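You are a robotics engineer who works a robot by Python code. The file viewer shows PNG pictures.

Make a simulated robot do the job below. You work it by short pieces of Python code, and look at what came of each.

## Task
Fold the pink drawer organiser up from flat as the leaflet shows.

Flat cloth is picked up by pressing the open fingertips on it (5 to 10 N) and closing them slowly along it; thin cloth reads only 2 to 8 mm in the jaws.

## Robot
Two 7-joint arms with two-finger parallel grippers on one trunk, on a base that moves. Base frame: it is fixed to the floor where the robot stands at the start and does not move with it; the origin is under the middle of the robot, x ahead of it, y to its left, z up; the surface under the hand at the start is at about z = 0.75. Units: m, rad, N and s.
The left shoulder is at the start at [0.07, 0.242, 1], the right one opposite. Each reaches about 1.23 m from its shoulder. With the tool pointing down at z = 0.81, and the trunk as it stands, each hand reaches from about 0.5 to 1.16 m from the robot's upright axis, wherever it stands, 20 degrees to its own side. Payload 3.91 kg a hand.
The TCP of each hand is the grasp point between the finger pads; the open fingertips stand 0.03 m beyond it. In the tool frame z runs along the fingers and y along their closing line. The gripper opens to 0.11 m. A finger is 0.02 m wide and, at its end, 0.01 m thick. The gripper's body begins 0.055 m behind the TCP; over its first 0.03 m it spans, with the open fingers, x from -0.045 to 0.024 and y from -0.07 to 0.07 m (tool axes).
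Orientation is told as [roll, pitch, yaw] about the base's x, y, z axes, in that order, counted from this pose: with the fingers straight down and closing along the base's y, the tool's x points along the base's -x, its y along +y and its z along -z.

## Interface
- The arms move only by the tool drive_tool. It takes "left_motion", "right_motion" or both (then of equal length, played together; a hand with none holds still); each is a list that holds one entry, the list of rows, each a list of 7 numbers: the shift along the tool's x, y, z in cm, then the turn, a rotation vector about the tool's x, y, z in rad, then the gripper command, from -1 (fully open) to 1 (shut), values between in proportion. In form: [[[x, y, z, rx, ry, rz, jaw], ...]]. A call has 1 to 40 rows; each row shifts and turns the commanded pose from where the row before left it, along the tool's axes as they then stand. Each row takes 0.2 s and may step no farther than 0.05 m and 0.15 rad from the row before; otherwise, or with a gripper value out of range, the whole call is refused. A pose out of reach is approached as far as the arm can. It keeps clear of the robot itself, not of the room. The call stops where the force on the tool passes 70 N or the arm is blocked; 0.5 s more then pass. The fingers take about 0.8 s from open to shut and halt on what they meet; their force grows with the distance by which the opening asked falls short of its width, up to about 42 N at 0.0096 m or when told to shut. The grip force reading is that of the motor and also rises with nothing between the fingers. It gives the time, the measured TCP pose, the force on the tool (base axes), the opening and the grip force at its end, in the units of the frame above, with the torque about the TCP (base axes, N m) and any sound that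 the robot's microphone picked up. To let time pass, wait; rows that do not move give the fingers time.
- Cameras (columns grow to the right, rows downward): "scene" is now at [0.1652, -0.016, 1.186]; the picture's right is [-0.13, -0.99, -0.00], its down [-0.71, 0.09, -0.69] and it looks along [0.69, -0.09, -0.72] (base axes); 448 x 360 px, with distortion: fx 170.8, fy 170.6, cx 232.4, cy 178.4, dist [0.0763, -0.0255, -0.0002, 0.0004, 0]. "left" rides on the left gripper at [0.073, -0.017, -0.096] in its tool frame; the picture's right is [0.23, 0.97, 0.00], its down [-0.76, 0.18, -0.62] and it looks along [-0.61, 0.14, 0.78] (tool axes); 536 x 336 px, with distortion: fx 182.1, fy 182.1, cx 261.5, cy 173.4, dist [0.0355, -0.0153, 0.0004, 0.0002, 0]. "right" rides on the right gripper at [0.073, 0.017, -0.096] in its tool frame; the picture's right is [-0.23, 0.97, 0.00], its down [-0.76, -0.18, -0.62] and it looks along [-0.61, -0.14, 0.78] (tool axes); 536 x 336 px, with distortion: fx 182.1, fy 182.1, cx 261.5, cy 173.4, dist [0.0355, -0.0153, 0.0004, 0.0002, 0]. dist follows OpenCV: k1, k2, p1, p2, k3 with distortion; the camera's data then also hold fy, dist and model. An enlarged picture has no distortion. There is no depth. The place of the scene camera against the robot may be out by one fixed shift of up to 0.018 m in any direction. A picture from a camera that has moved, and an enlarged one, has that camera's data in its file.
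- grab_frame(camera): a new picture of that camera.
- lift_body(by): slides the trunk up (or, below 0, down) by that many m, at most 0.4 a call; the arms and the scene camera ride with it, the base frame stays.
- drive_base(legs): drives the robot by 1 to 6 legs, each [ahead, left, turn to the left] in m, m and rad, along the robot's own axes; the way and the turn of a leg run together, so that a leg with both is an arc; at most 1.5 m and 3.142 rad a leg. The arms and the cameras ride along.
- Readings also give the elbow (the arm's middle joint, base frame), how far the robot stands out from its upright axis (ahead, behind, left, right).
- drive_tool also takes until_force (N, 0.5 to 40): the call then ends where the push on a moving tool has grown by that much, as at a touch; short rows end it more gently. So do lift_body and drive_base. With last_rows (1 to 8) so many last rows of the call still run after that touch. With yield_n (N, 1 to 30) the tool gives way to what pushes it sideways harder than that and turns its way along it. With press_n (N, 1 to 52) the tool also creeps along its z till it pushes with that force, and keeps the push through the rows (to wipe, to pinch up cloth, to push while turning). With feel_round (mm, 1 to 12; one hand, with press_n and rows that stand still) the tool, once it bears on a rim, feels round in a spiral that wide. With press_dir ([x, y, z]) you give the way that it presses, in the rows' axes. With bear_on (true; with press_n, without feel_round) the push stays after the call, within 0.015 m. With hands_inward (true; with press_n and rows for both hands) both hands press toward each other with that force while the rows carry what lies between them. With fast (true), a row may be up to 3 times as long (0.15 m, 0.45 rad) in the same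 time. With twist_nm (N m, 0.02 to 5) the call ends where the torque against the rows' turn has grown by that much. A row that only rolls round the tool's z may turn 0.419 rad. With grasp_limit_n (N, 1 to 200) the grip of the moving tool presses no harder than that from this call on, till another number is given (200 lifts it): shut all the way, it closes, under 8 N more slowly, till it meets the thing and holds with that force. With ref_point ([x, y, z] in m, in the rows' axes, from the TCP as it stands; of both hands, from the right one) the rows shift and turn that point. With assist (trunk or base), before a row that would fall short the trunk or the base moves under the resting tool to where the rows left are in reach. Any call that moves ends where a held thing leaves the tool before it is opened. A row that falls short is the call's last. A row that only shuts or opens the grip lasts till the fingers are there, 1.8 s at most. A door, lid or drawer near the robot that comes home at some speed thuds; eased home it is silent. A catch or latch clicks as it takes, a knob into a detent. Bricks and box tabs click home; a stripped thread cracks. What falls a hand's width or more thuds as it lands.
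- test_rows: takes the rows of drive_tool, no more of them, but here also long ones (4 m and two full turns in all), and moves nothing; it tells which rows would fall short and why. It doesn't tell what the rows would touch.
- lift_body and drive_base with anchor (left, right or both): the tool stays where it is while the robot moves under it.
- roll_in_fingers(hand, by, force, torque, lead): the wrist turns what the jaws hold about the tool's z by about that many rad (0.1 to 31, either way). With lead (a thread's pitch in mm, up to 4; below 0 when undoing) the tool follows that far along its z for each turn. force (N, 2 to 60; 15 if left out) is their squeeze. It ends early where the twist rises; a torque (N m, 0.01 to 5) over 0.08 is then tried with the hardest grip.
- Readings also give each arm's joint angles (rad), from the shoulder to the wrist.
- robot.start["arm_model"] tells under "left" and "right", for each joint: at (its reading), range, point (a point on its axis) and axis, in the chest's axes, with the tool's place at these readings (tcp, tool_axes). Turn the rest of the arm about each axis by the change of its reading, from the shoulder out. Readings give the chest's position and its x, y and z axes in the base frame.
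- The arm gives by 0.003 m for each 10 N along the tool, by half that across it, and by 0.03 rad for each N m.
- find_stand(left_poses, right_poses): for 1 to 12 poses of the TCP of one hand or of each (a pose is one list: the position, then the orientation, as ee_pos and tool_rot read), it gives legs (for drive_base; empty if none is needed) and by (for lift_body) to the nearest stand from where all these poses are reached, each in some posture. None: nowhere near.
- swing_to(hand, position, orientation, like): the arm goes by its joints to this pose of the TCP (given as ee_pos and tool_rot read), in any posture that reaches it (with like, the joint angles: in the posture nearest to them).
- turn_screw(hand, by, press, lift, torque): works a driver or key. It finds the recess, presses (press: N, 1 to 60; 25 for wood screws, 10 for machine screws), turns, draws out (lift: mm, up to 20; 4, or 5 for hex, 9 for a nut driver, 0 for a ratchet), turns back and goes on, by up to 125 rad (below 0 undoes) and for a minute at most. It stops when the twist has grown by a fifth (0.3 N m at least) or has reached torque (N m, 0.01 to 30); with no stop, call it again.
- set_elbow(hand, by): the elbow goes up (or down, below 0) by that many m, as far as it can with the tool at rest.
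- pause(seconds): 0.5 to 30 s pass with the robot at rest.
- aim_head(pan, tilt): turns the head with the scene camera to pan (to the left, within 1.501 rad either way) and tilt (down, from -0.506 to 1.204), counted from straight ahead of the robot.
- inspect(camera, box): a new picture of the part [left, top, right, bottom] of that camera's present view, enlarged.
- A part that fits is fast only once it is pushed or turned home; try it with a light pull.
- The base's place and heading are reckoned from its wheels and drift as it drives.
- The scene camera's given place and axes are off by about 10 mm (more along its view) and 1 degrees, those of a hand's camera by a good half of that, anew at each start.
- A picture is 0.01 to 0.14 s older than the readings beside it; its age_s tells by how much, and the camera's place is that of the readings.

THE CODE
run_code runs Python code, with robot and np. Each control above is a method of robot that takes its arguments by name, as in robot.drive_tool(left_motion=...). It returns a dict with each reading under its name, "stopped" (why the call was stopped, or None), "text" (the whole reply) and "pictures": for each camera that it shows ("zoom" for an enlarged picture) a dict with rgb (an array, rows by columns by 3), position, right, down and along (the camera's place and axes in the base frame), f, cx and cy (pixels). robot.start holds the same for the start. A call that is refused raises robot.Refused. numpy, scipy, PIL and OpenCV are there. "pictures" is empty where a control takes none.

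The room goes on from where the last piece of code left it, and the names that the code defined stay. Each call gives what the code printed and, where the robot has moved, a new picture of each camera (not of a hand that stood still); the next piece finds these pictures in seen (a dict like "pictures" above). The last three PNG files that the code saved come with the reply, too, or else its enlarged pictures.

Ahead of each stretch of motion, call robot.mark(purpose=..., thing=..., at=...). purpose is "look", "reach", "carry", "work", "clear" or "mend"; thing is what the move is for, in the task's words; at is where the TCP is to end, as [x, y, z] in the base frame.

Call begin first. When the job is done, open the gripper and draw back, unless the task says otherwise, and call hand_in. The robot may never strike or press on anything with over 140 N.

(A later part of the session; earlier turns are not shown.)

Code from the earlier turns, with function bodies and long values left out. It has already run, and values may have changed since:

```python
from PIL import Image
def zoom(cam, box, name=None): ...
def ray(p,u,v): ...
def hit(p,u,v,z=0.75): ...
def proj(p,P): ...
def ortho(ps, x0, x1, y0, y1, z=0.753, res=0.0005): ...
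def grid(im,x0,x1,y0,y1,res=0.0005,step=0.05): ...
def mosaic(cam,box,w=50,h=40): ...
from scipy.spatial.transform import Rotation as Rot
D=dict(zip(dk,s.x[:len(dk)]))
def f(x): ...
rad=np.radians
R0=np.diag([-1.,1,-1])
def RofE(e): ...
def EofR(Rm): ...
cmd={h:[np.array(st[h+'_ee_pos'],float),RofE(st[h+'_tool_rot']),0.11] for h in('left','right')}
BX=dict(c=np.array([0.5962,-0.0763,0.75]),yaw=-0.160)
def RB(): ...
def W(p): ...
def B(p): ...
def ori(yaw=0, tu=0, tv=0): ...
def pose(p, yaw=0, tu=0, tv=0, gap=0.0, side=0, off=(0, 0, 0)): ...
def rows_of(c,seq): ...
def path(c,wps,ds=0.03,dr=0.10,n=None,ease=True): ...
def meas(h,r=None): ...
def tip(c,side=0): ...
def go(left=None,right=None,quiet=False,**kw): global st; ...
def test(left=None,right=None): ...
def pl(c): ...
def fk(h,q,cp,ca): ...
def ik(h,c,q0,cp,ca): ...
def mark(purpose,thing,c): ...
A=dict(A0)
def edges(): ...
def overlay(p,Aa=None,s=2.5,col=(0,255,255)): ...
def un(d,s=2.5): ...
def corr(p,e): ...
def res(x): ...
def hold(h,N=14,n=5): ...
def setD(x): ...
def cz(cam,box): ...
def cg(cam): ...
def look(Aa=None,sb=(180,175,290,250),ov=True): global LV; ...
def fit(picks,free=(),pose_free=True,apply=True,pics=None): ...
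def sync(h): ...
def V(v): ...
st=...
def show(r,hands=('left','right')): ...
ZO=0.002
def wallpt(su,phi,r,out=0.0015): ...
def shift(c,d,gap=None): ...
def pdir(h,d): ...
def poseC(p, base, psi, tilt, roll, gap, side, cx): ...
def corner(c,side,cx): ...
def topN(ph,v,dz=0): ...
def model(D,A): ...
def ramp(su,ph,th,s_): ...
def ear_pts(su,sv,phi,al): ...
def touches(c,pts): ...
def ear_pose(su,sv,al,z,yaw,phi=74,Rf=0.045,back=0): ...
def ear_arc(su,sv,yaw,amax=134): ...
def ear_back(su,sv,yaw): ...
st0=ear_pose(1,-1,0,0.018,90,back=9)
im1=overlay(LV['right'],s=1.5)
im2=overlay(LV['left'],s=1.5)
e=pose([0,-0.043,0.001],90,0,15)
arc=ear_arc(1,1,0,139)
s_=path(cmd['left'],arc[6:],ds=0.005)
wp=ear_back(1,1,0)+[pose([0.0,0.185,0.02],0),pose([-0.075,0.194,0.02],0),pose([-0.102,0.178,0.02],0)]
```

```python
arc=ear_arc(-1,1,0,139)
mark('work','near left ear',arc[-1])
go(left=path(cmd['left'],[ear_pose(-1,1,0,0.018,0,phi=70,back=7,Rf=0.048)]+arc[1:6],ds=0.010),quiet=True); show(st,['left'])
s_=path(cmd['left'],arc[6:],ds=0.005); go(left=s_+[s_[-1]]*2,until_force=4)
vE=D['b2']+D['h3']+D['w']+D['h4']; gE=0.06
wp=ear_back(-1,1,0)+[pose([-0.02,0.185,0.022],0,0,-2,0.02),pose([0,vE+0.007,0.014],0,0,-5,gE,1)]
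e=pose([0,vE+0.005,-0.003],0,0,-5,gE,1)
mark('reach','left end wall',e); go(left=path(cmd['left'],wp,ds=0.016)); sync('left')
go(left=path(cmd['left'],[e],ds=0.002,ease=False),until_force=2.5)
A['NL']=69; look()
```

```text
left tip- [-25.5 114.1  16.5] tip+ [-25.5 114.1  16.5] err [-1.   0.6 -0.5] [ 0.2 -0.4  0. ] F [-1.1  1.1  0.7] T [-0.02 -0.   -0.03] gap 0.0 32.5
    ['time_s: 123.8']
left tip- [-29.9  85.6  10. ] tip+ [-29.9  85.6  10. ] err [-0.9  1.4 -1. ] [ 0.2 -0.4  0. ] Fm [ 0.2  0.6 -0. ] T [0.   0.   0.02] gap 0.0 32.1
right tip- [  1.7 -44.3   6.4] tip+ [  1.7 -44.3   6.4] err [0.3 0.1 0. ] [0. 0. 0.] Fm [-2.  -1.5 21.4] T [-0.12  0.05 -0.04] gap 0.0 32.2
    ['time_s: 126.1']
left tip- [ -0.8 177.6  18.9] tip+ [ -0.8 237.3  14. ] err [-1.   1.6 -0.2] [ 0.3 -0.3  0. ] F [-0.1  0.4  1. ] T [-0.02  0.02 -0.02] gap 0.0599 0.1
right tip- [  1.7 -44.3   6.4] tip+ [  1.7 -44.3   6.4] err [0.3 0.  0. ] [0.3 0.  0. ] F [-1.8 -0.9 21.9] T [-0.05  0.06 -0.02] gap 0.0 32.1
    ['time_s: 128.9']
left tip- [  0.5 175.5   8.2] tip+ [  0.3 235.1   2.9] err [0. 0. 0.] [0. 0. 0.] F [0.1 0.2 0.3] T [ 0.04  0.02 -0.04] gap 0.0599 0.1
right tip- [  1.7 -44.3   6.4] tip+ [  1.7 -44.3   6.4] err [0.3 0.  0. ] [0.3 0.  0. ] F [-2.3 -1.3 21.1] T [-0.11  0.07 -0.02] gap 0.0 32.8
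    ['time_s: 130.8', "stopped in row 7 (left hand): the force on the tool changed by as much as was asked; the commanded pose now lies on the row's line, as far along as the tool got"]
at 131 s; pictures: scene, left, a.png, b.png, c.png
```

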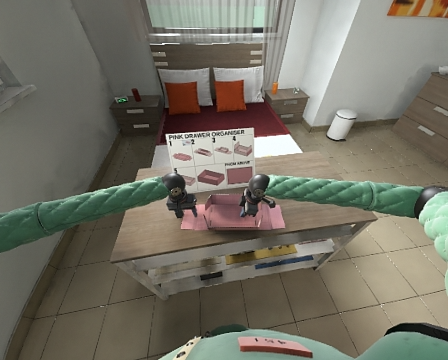

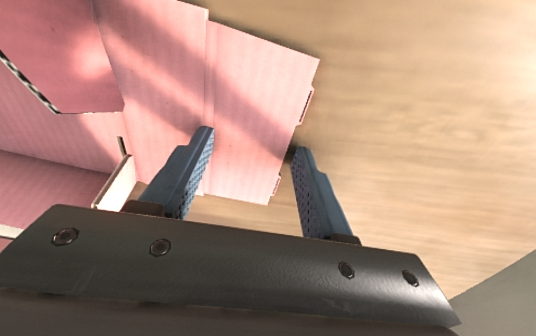

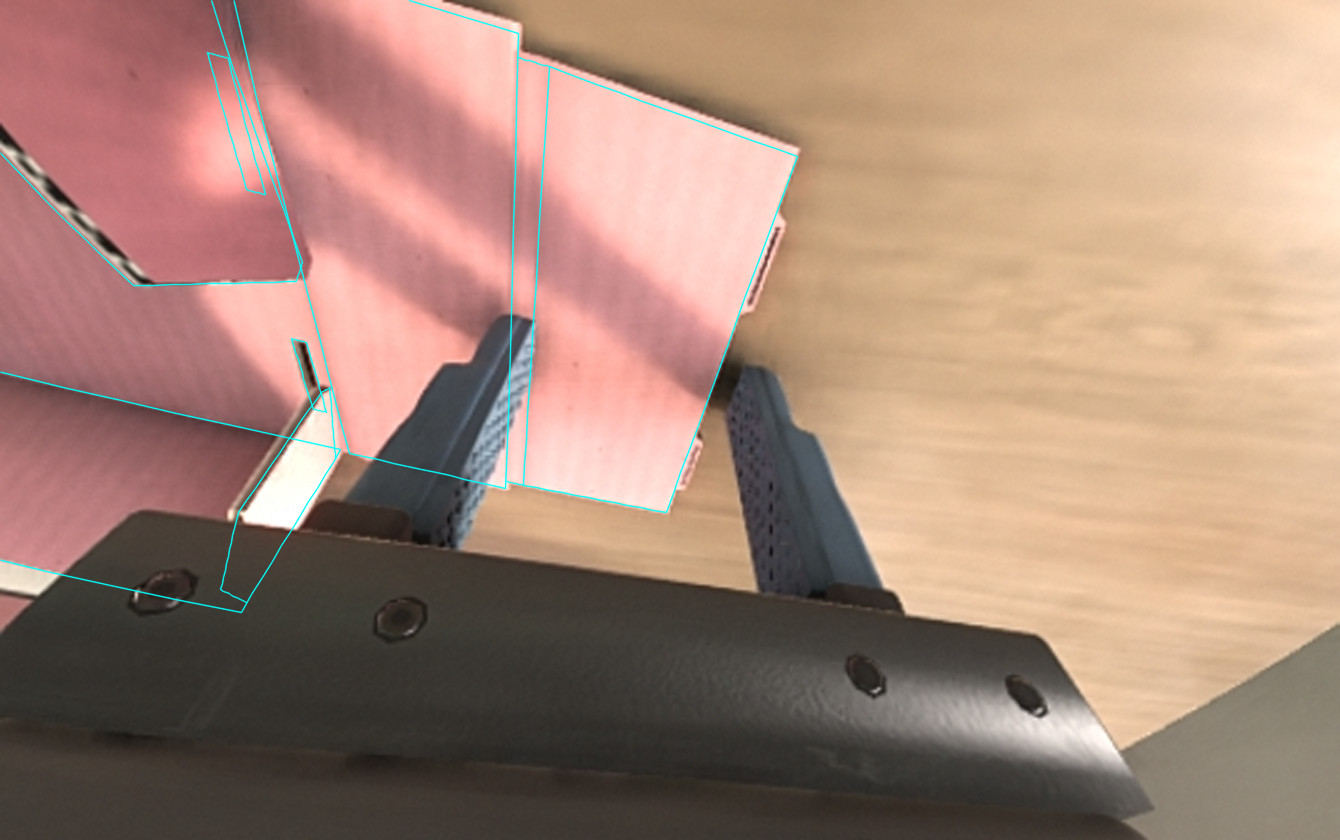

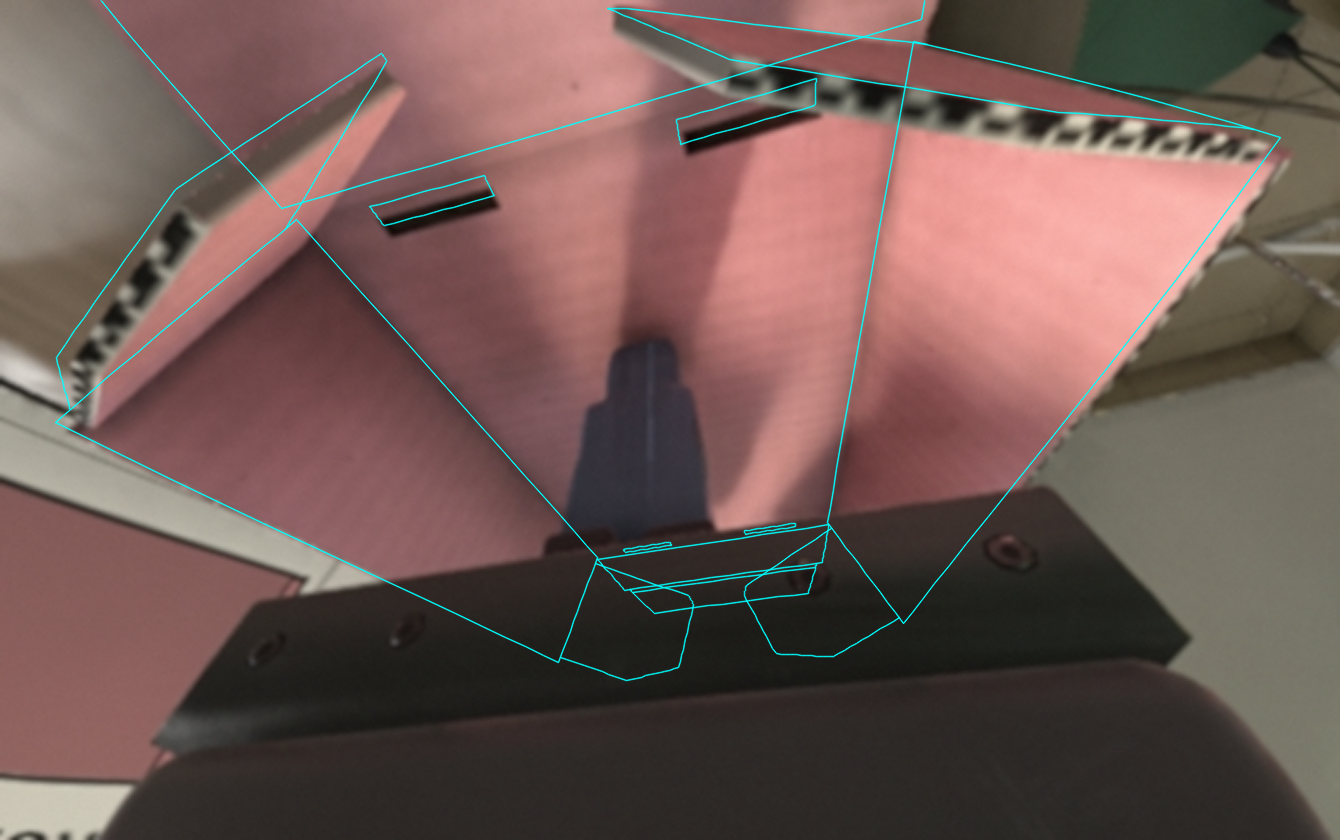

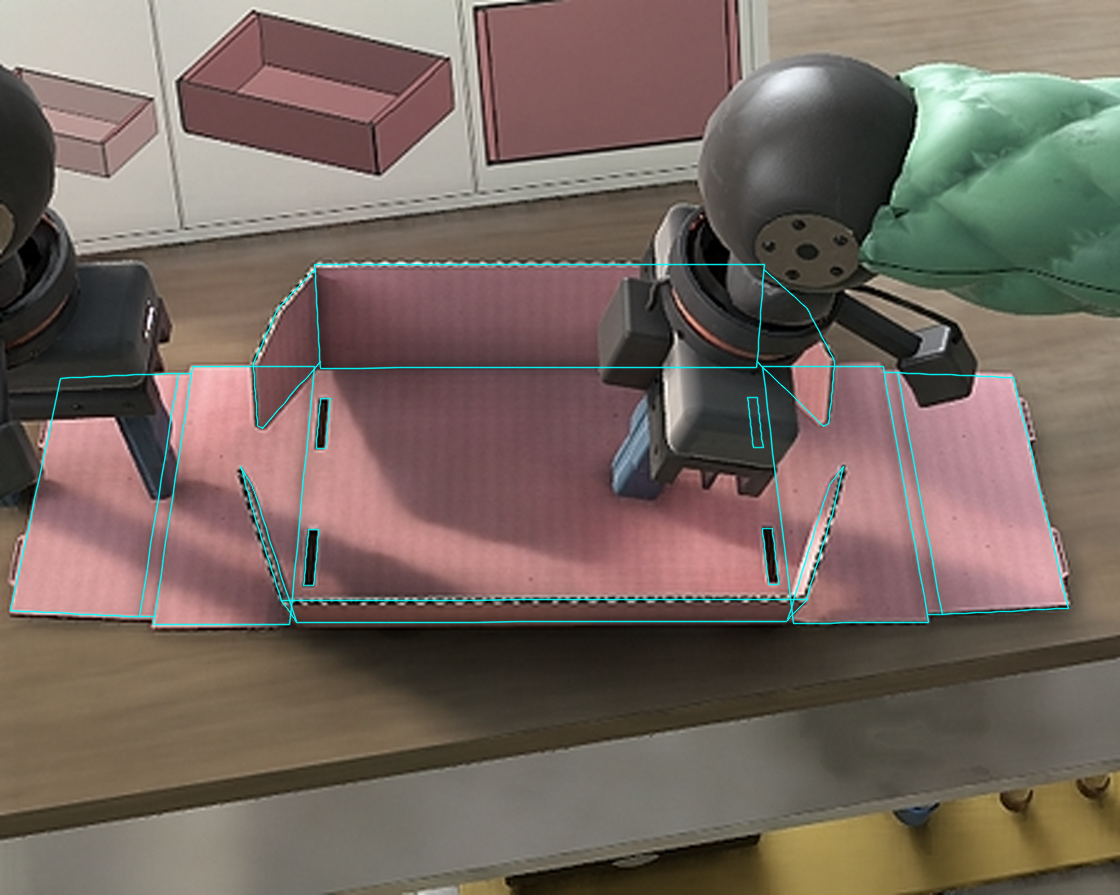

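```python
LE=vE-D['b2']
def endpt(sv,phi,r,out=0.0015):
    t=rad(phi); return np.array([0,sv*(D['b2']+r*np.cos(t)+out*np.sin(t)),ZO+0.0015+r*np.sin(t)-out*np.cos(t)])
mark('work','left end wall',pose(endpt(1,15,LE),0,0,-5,gE,1))
r=go(left=path(cmd['left'],[shift(cmd['left'],[0,-0.012,0])],ds=0.0015,ease=False),until_force=4)
if r['stopped'] and abs(tip(cmd['left'],1)[1]-vE)<0.004:
    go(left=[cmd['left']]*5,press_n=8,press_dir=pdir('left',[0,-1,0]),bear_on=True)
    c0=cmd['left']; p0=endpt(1,0,LE,0)
    go(left=[shift(c0,endpt(1,ph,LE,0)-p0) for ph in(0.5,1.5,3,5.5,8.5,12,15)],press_n=8,press_dir=pdir('left',[0,-1,0]),bear_on=True)
    A['L']=15
look(sb=(170,175,280,250))
```

```text
left tip- [ -0.9 168.5   9.1] tip+ [ -1.  228.2   4. ] err [0. 0. 0.] [0. 0. 0.] F [0.  0.4 0.6] T [ 0.03 -0.01 -0.02] gap 0.06 0.7
right tip- [  1.8 -44.4   6.4] tip+ [  1.8 -44.4   6.4] err [ 0.4 -0.   0. ] [0.3 0.  0. ] F [-2.3 -2.5 21.2] T [-0.07  0.09 -0.01] gap 0.0 31.9
    ['time_s: 132.9', "stopped in row 8 (left hand): the force on the tool changed by as much as was asked; the commanded pose now lies on the row's line, as far along as the tool got"]
left tip- [ -0.3 168.4   9.3] tip+ [ -0.5 229.    4.3] err [0. 0. 0.] [0. 0. 0.] Fm [-0.1  5.2 -0.1] T [0.21 0.04 0.  ] gap 0.0608 3.3
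right tip- [  1.8 -44.3   6.4] tip+ [  1.8 -44.3   6.4] err [0.4 0.  0. ] [0.2 0.  0. ] Fm [-2.2 -2.6 21. ] T [-0.08  0.11 -0.01] gap 0.0 32.2
    ['time_s: 134.2']
left tip- [ -0.9 161.8  39.7] tip+ [ -0.9 221.4  34.5] err [0. 0. 0.] [0. 0. 0.] F [ 0.  -0.1 -0.6] T [0.01 0.   0.02] gap 0.0598 0.0
right tip- [  1.8 -44.3   6.5] tip+ [  1.8 -44.3   6.5] err [ 0.4 -0.   0. ] [0.4 0.  0. ] F [-2.1 -0.7 21.2] T [-0.08  0.08  0.03] gap 0.0 31.9
    ['time_s: 136.1']
at 136 s; pictures: scene, left, a.png, b.png, c.png
```

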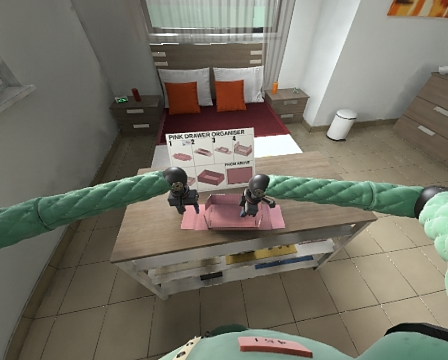

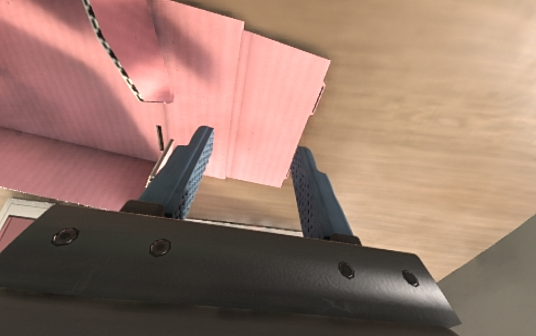

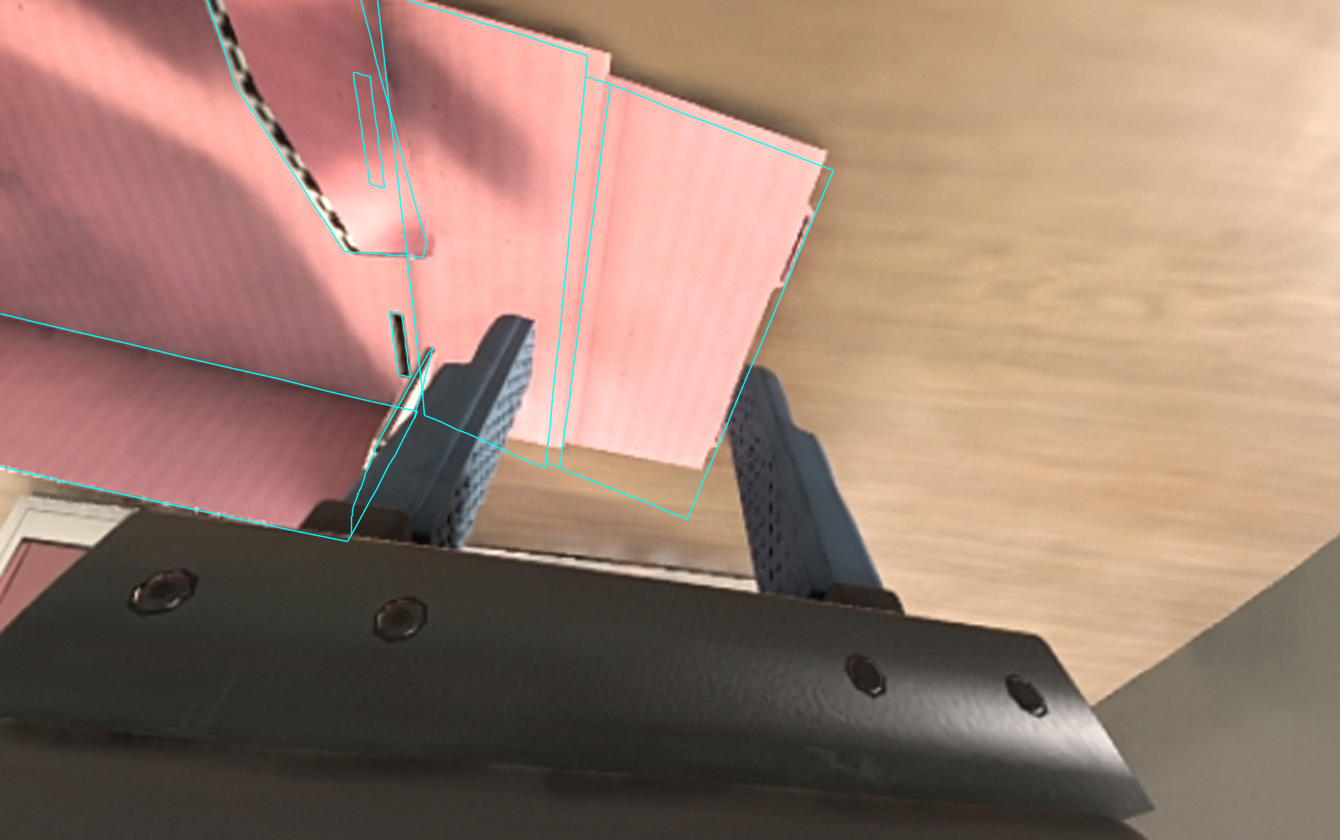

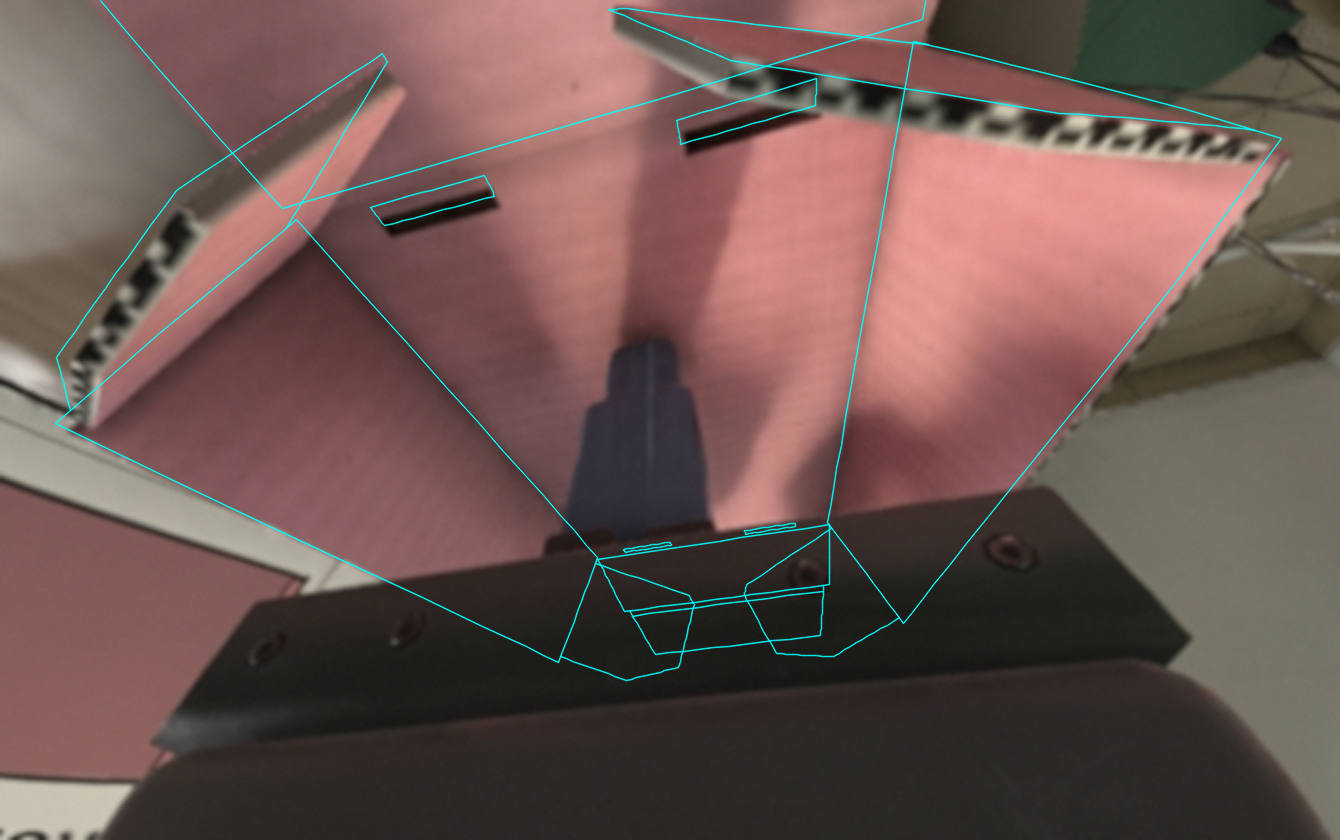

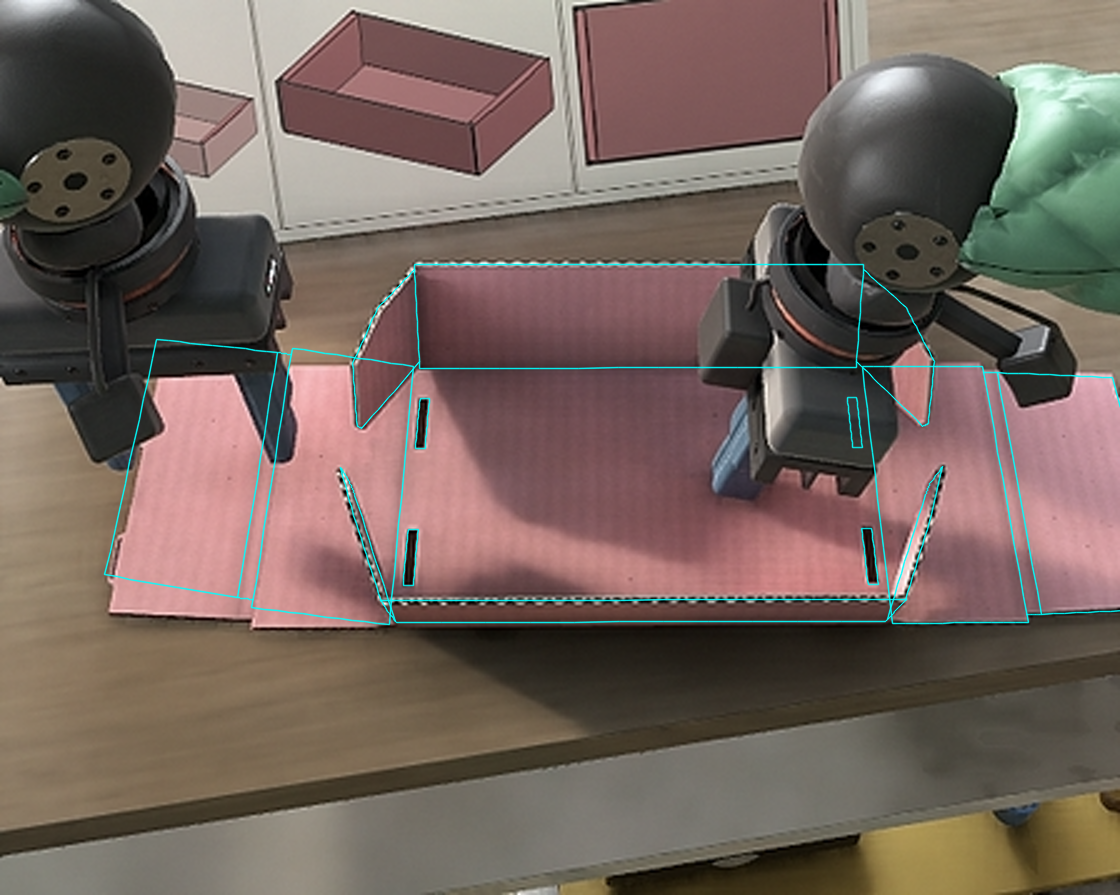

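```python
A['L']=0
def pinchF(v,phi,r,gap,yaw,lean,T=0):
    # grip on the far wall (crease angle phi), box rocked by T about its near crease
    Rv=lambda a: Rot.from_rotvec([0,-rad(a),0]).as_matrix()
    o=np.array([-D['a'],0,ZO]); p=o+Rv(T)@(V(v)+wallpt(1,phi,r,0)-o)
    Rm=RB()@Rv(T+phi-90)@Rot.from_rotvec([rad(lean),0,0]).as_matrix()@Rot.from_euler('z',rad(yaw)).as_matrix()@R0
    return [W(p)-Rm@np.array([0,0,0.03]),Rm,gap]
sync('right'); cmd['right'][0]=cmd['right'][0]-[0,0,0.009]; sync('left')
Rw=[pose([0.012,-0.044,0.045],90,-3,14,0.01),pose([0.05,-0.044,0.08],90,-12,10,0.03),pinchF(-0.044,69,0.073,0.03,90,8)]
Lw=[pose([0.05,vE+0.014,0.016],0,0,-45,0.085,1)]
sl=path(cmd['left'],Lw,ds=0.015,dr=0.075); sr=path(cmd['right'],Rw,n=len(sl))
G=pinchF(-0.044,69,0.02,0.03,90,8)
if 'every row' in test(sl,sr+[G,pinchF(-0.044,69,0.02,0,90,8,20)])['text']:
    mark('reach','far long wall',G); go(sl,sr); sync('left'); sync('right')
    s_=path(cmd['right'],[G],ds=0.014); go(right=s_); sync('right')
    G[2]=0.0; go(right=[G,G,G])
look(sb=(170,175,280,250))
```

```text
every row is in reach
left tip- [ 49.9 181.9  76. ] tip+ [ 50.5 241.7  15.8] err [ 0.3 -0.6 -0.2] [-0.2 -0.2 -0.4] F [-0.5 -0.4  0.2] T [-0.    0.01  0.01] gap 0.0848 0.0
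right tip- [105.4 -42.1  66.6] tip+ [ 78.5 -42.1  76.9] err [-0.3  2.1  0.1] [-0.3  0.   0.3] F [-0.   0.3  0.2] T [0.   0.   0.01] gap 0.0288 0.0
    ['time_s: 139.5']
left tip- [ 49.9 182.   75.9] tip+ [ 50.6 241.8  15.7] err [-0.   0.1 -0.1] [-0.  -0.1 -0. ] F [-0.3  0.2  0.5] T [ 0.01  0.03 -0.03] gap 0.0848 0.0
right tip- [ 86.6 -45.9  17. ] tip+ [ 59.7 -45.8  27.3] err [-0.2 -2.   0. ] [ 0.1 -0.1 -0.3] F [-0.4  0.8 -0.3] T [ 0.01 -0.02  0.  ] gap 0.0288 0.0
    ['time_s: 140.9']
left tip- [ 50.  182.   75.9] tip+ [ 50.7 241.8  15.7] err [ 0.1  0.1 -0.1] [-0.  -0.1 -0. ] Fm [ 0.2  0.1 -0.1] T [ 0.   -0.01  0.  ] gap 0.0848 0.1
right tip- [ 74.6 -43.3  22. ] tip+ [ 72.7 -43.3  22.8] err [0.4 0.7 0.2] [ 0.1 -0.   0.2] Fm [ 0.  -0.2 -0. ] T [ 0.03  0.02 -0.05] gap 0.0021 41.6
    ['time_s: 141.6']
at 142 s; pictures: scene, right, left, a.png, b.png, c.png
```

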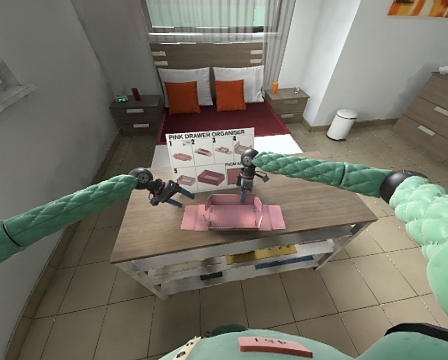

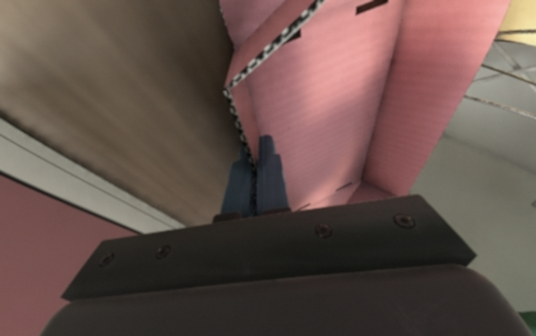

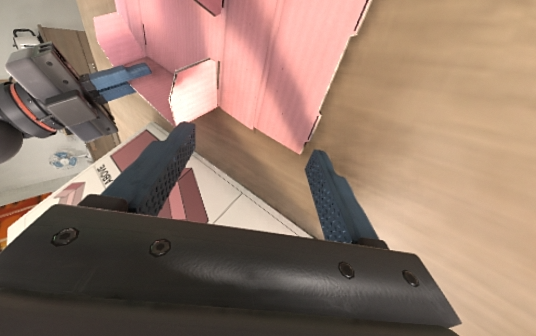

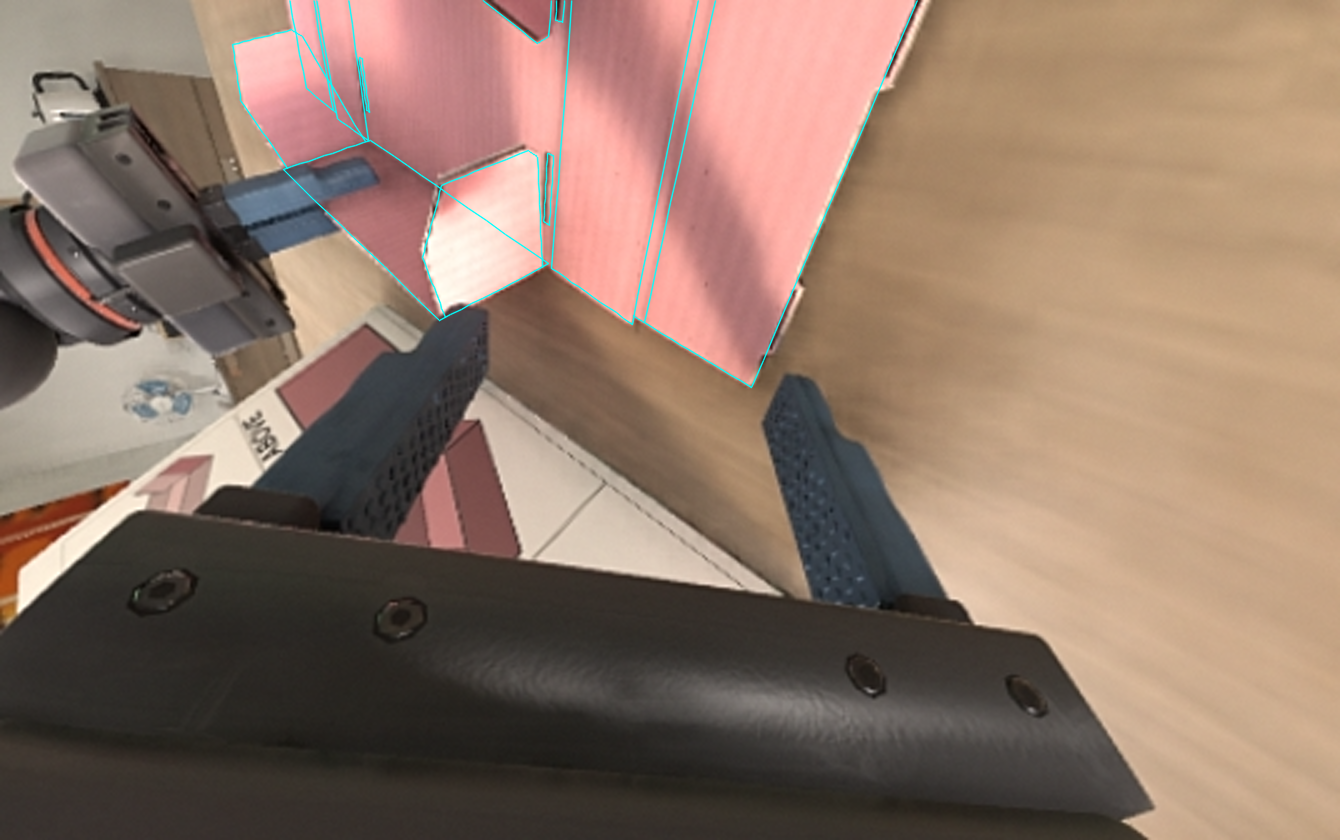

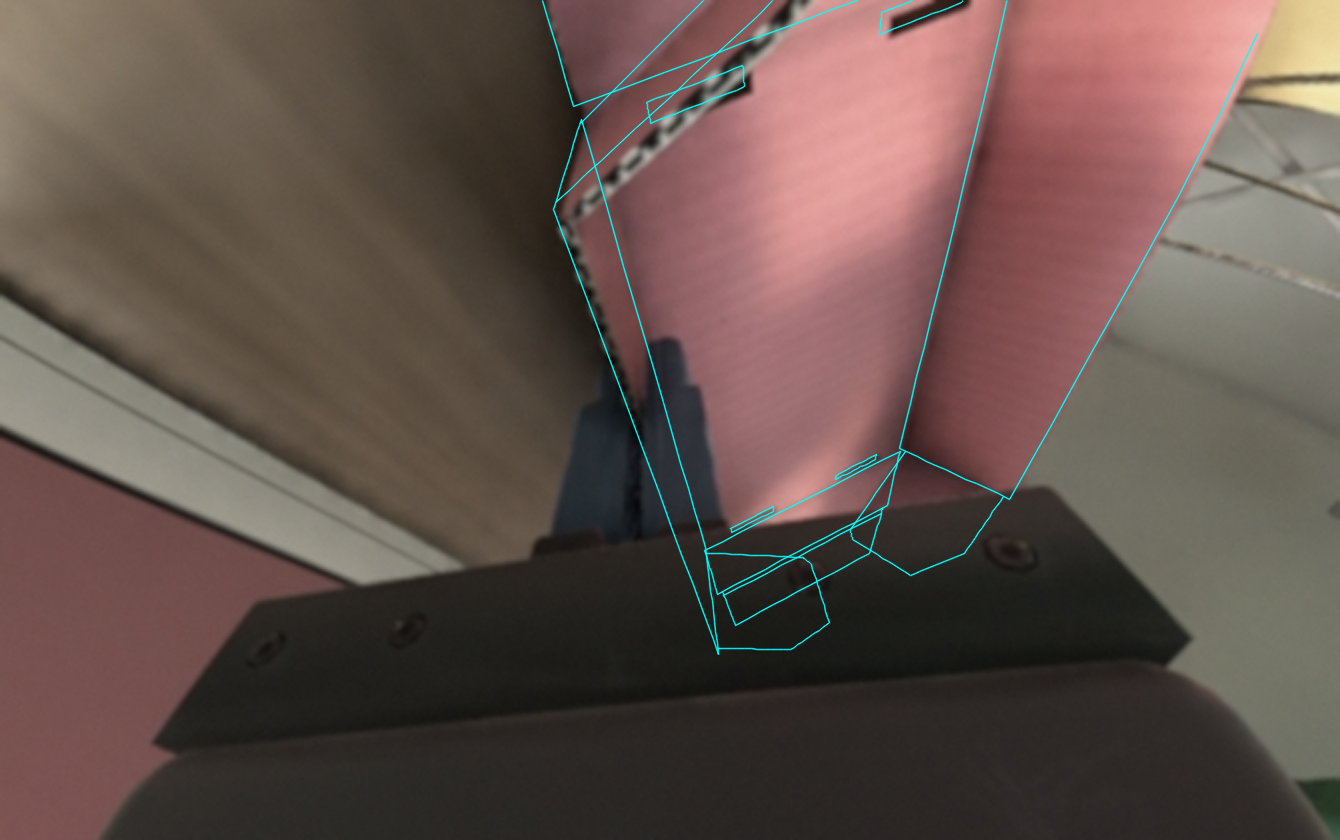

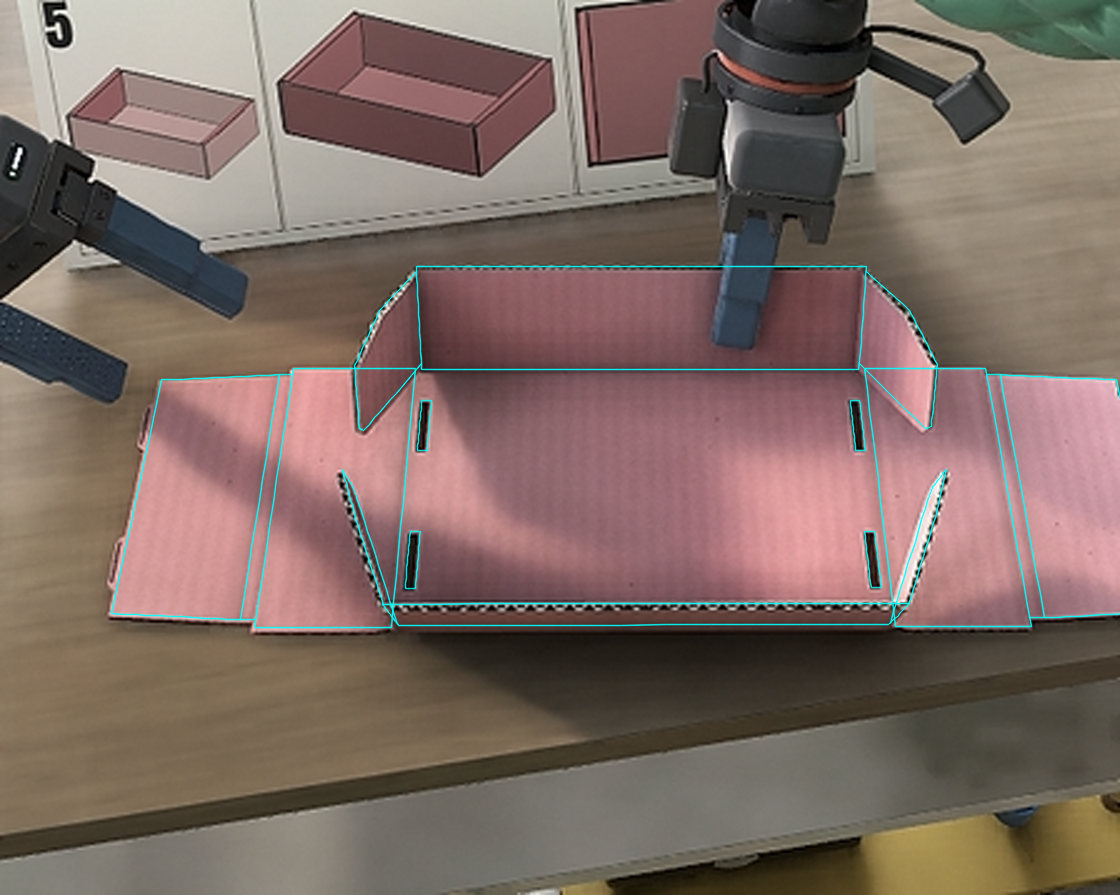

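```python
up=[pinchF(-0.044,69,0.02,0,90,8,T) for T in(5,10,15,20)]
mark('work','pink drawer organiser',up[-1]); go(right=path(cmd['right'],up,ds=0.012))
e=pose([0.045,0.207,0.013],0,0,-45,0.085,1)
A['T']=20; look(sb=(170,175,280,250))
```

```text
left tip- [ 49.7 182.4  75.5] tip+ [ 50.2 242.3  15.4] err [-0.3  0.5 -0.4] [ 0.1 -0.   0.1] F [ 0.2  0.2 -0.4] T [-0.04  0.01  0.01] gap 0.0848 0.1
right tip- [ 58.  -41.9  69.5] tip+ [ 56.  -41.9  69.5] err [-1.1  2.1  0.9] [ 0.  -0.2  0.1] F [-0.3 -0.5 -0.9] T [0.03 0.04 0.05] gap 0.002 41.9
    ['time_s: 143.3']
at 143 s; pictures: scene, right, a.png, b.png, c.png
```

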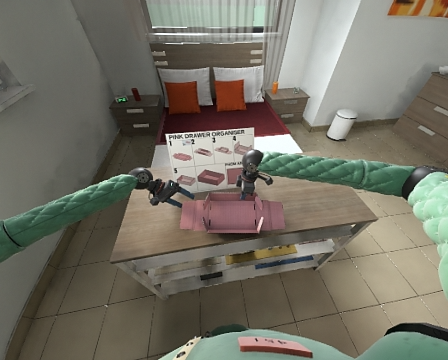

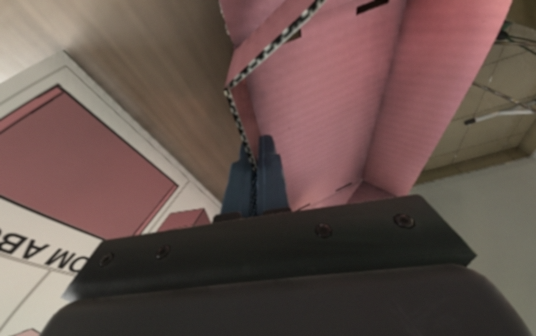

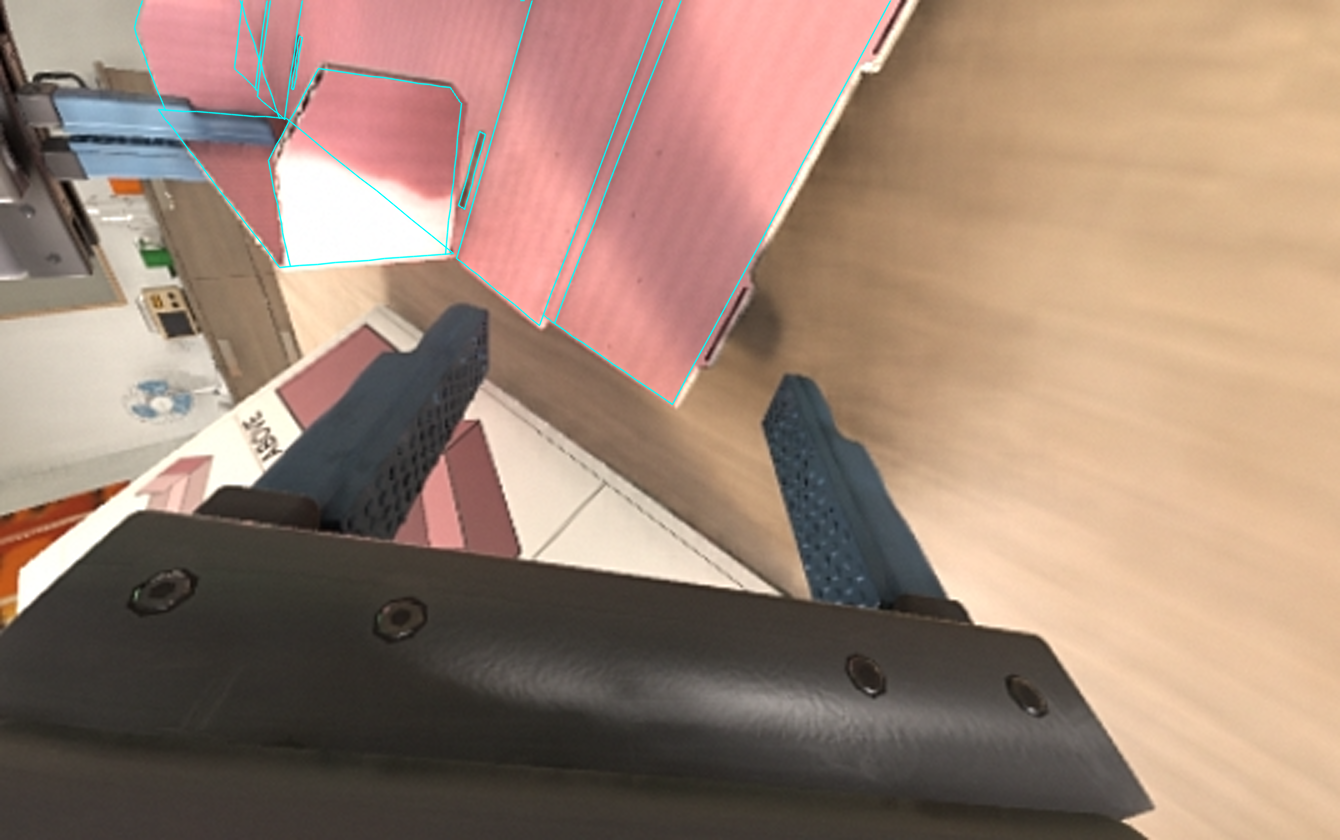

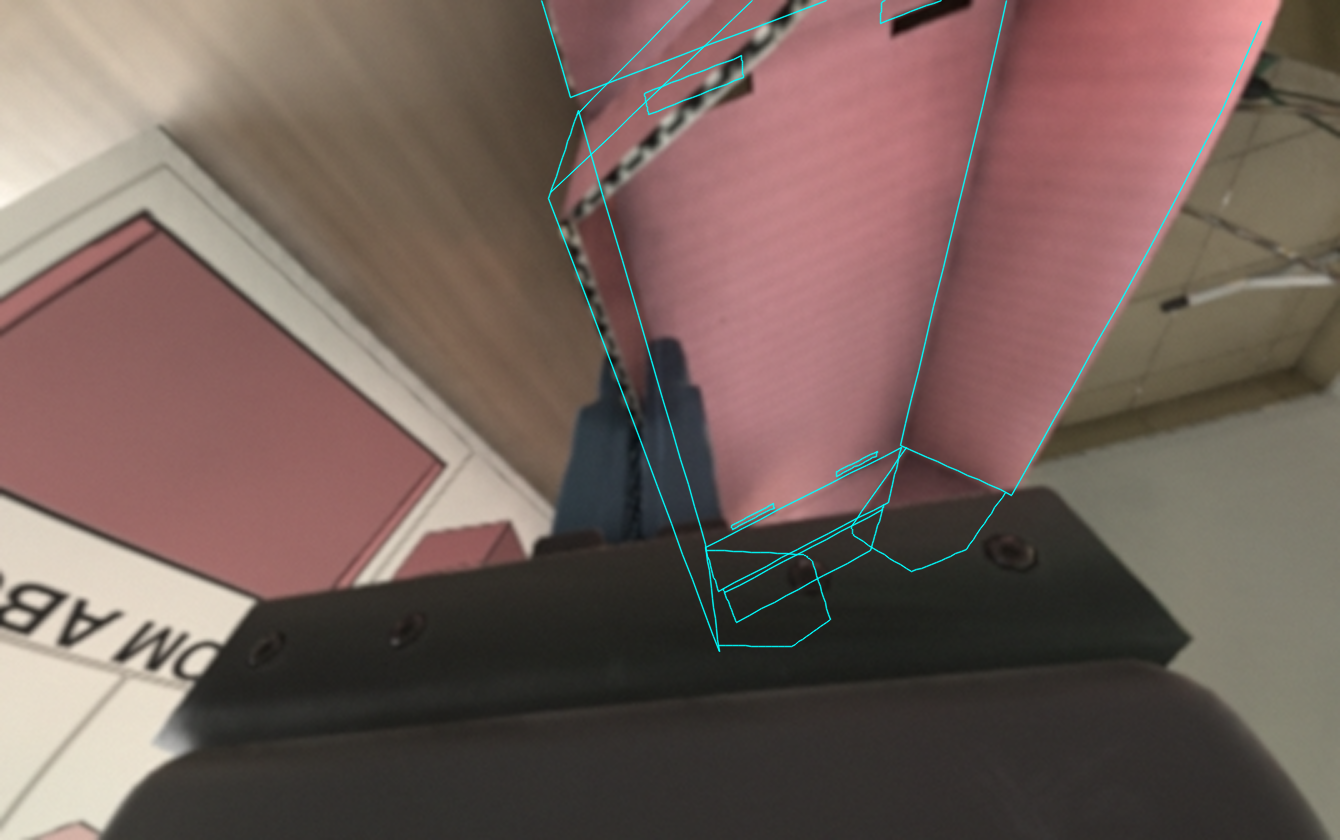

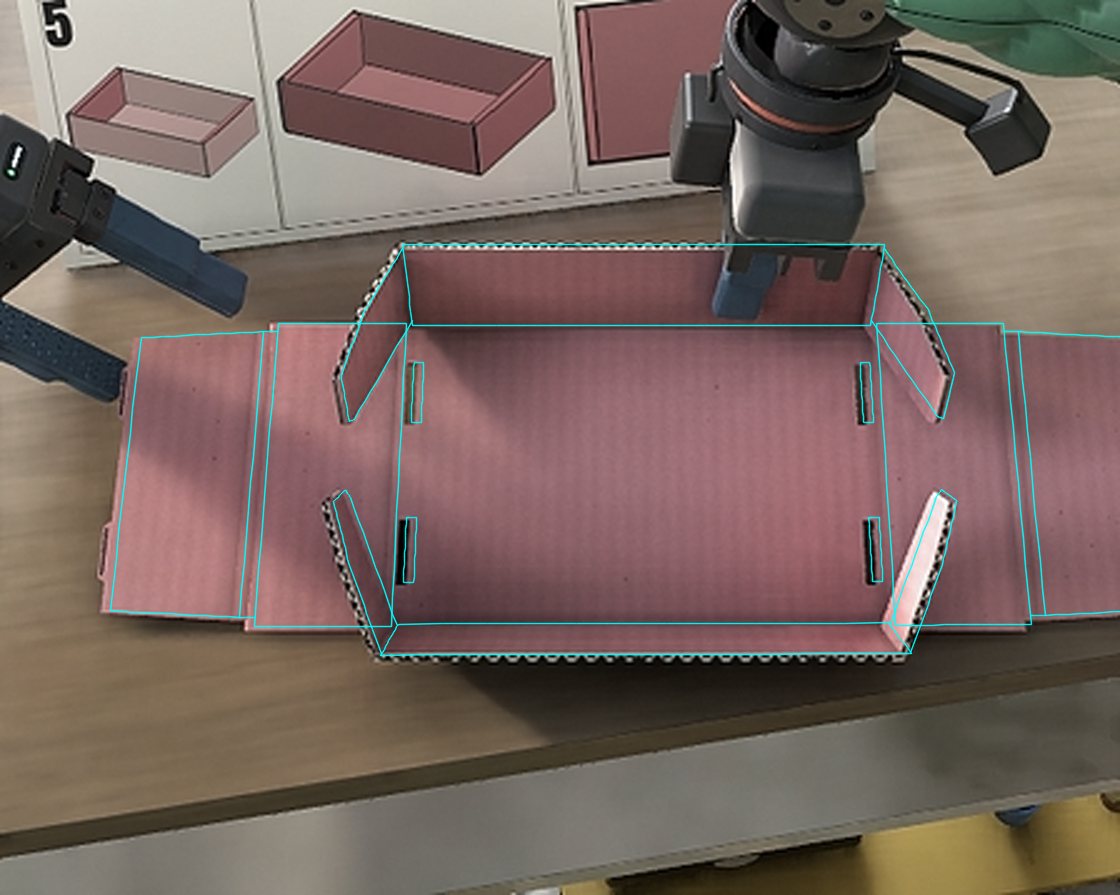

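```python
e=pose([0.046,0.209,0.013],0,0,-45,0.085,1)
mark('reach','left end wall',e); go(left=path(cmd['left'],[e],ds=0.012),quiet=True)
def U(u): return np.array([u,0,0.])
def rampE(sv,ph,th,s_): return endpt(sv,ph,LE+0.001)+s_*np.array([0,-sv*np.sin(rad(th)),-np.cos(rad(th))])
dn_=[pinchF(-0.044,69,0.02,0,90,8,T) for T in(15,10,5)]+[shift(pinchF(-0.044,69,0.02,0,90,8,0),[0,0,-0.0015])]
arc=[pose(U(0.046)+rampE(1,ph,th,s_),0,0,-th,0.085,1) for ph,th,s_ in((22,45,0.026),(32,44,0.026),(42,42,0.026),(50,38,0.026))]
mark('work','left end wall',arc[-1]); go(right=path(cmd['right'],dn_,ds=0.010))
s_=path(cmd['left'],arc,ds=0.010); go(left=s_+[s_[-1]]*2)
A.update(T=0,L=50); look(sb=(170,175,280,250))
```

```text
left tip- [ 46.9 149.2  73.8] tip+ [ 46.5 209.   13.5] err [0.8 0.3 0.5] [-0.2  0.3  0.1] F [ 0.1  0.5 -0.8] T [ 0.02 -0.04 -0.01] gap 0.0849 0.1
right tip- [ 76.1 -43.5  22.5] tip+ [ 74.2 -43.5  23.2] err [1.9 0.4 2.1] [ 0.2  0.  -0. ] F [ 0.6 -0.2  4.1] T [-0.09  0.14  0.19] gap 0.002 41.9
    ['time_s: 146.1']
left tip- [ 46.1 104.4 128.6] tip+ [ 45.8 171.2  76.2] err [-0.  -0.   1.2] [-0.   0.2  0.1] Fm [ 0.4  0.6 -0.4] T [ 0.03 -0.03  0.03] gap 0.0849 0.6
right tip- [ 76.5 -43.3  22.3] tip+ [ 74.6 -43.3  23.1] err [2.3 0.7 2. ] [0.1 0.1 0. ] Fm [ 0.  -0.7  6.2] T [0.09 0.1  0.12] gap 0.002 41.6
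    ['time_s: 148.5']
at 149 s; pictures: scene, right, left, a.png, b.png, c.png
```

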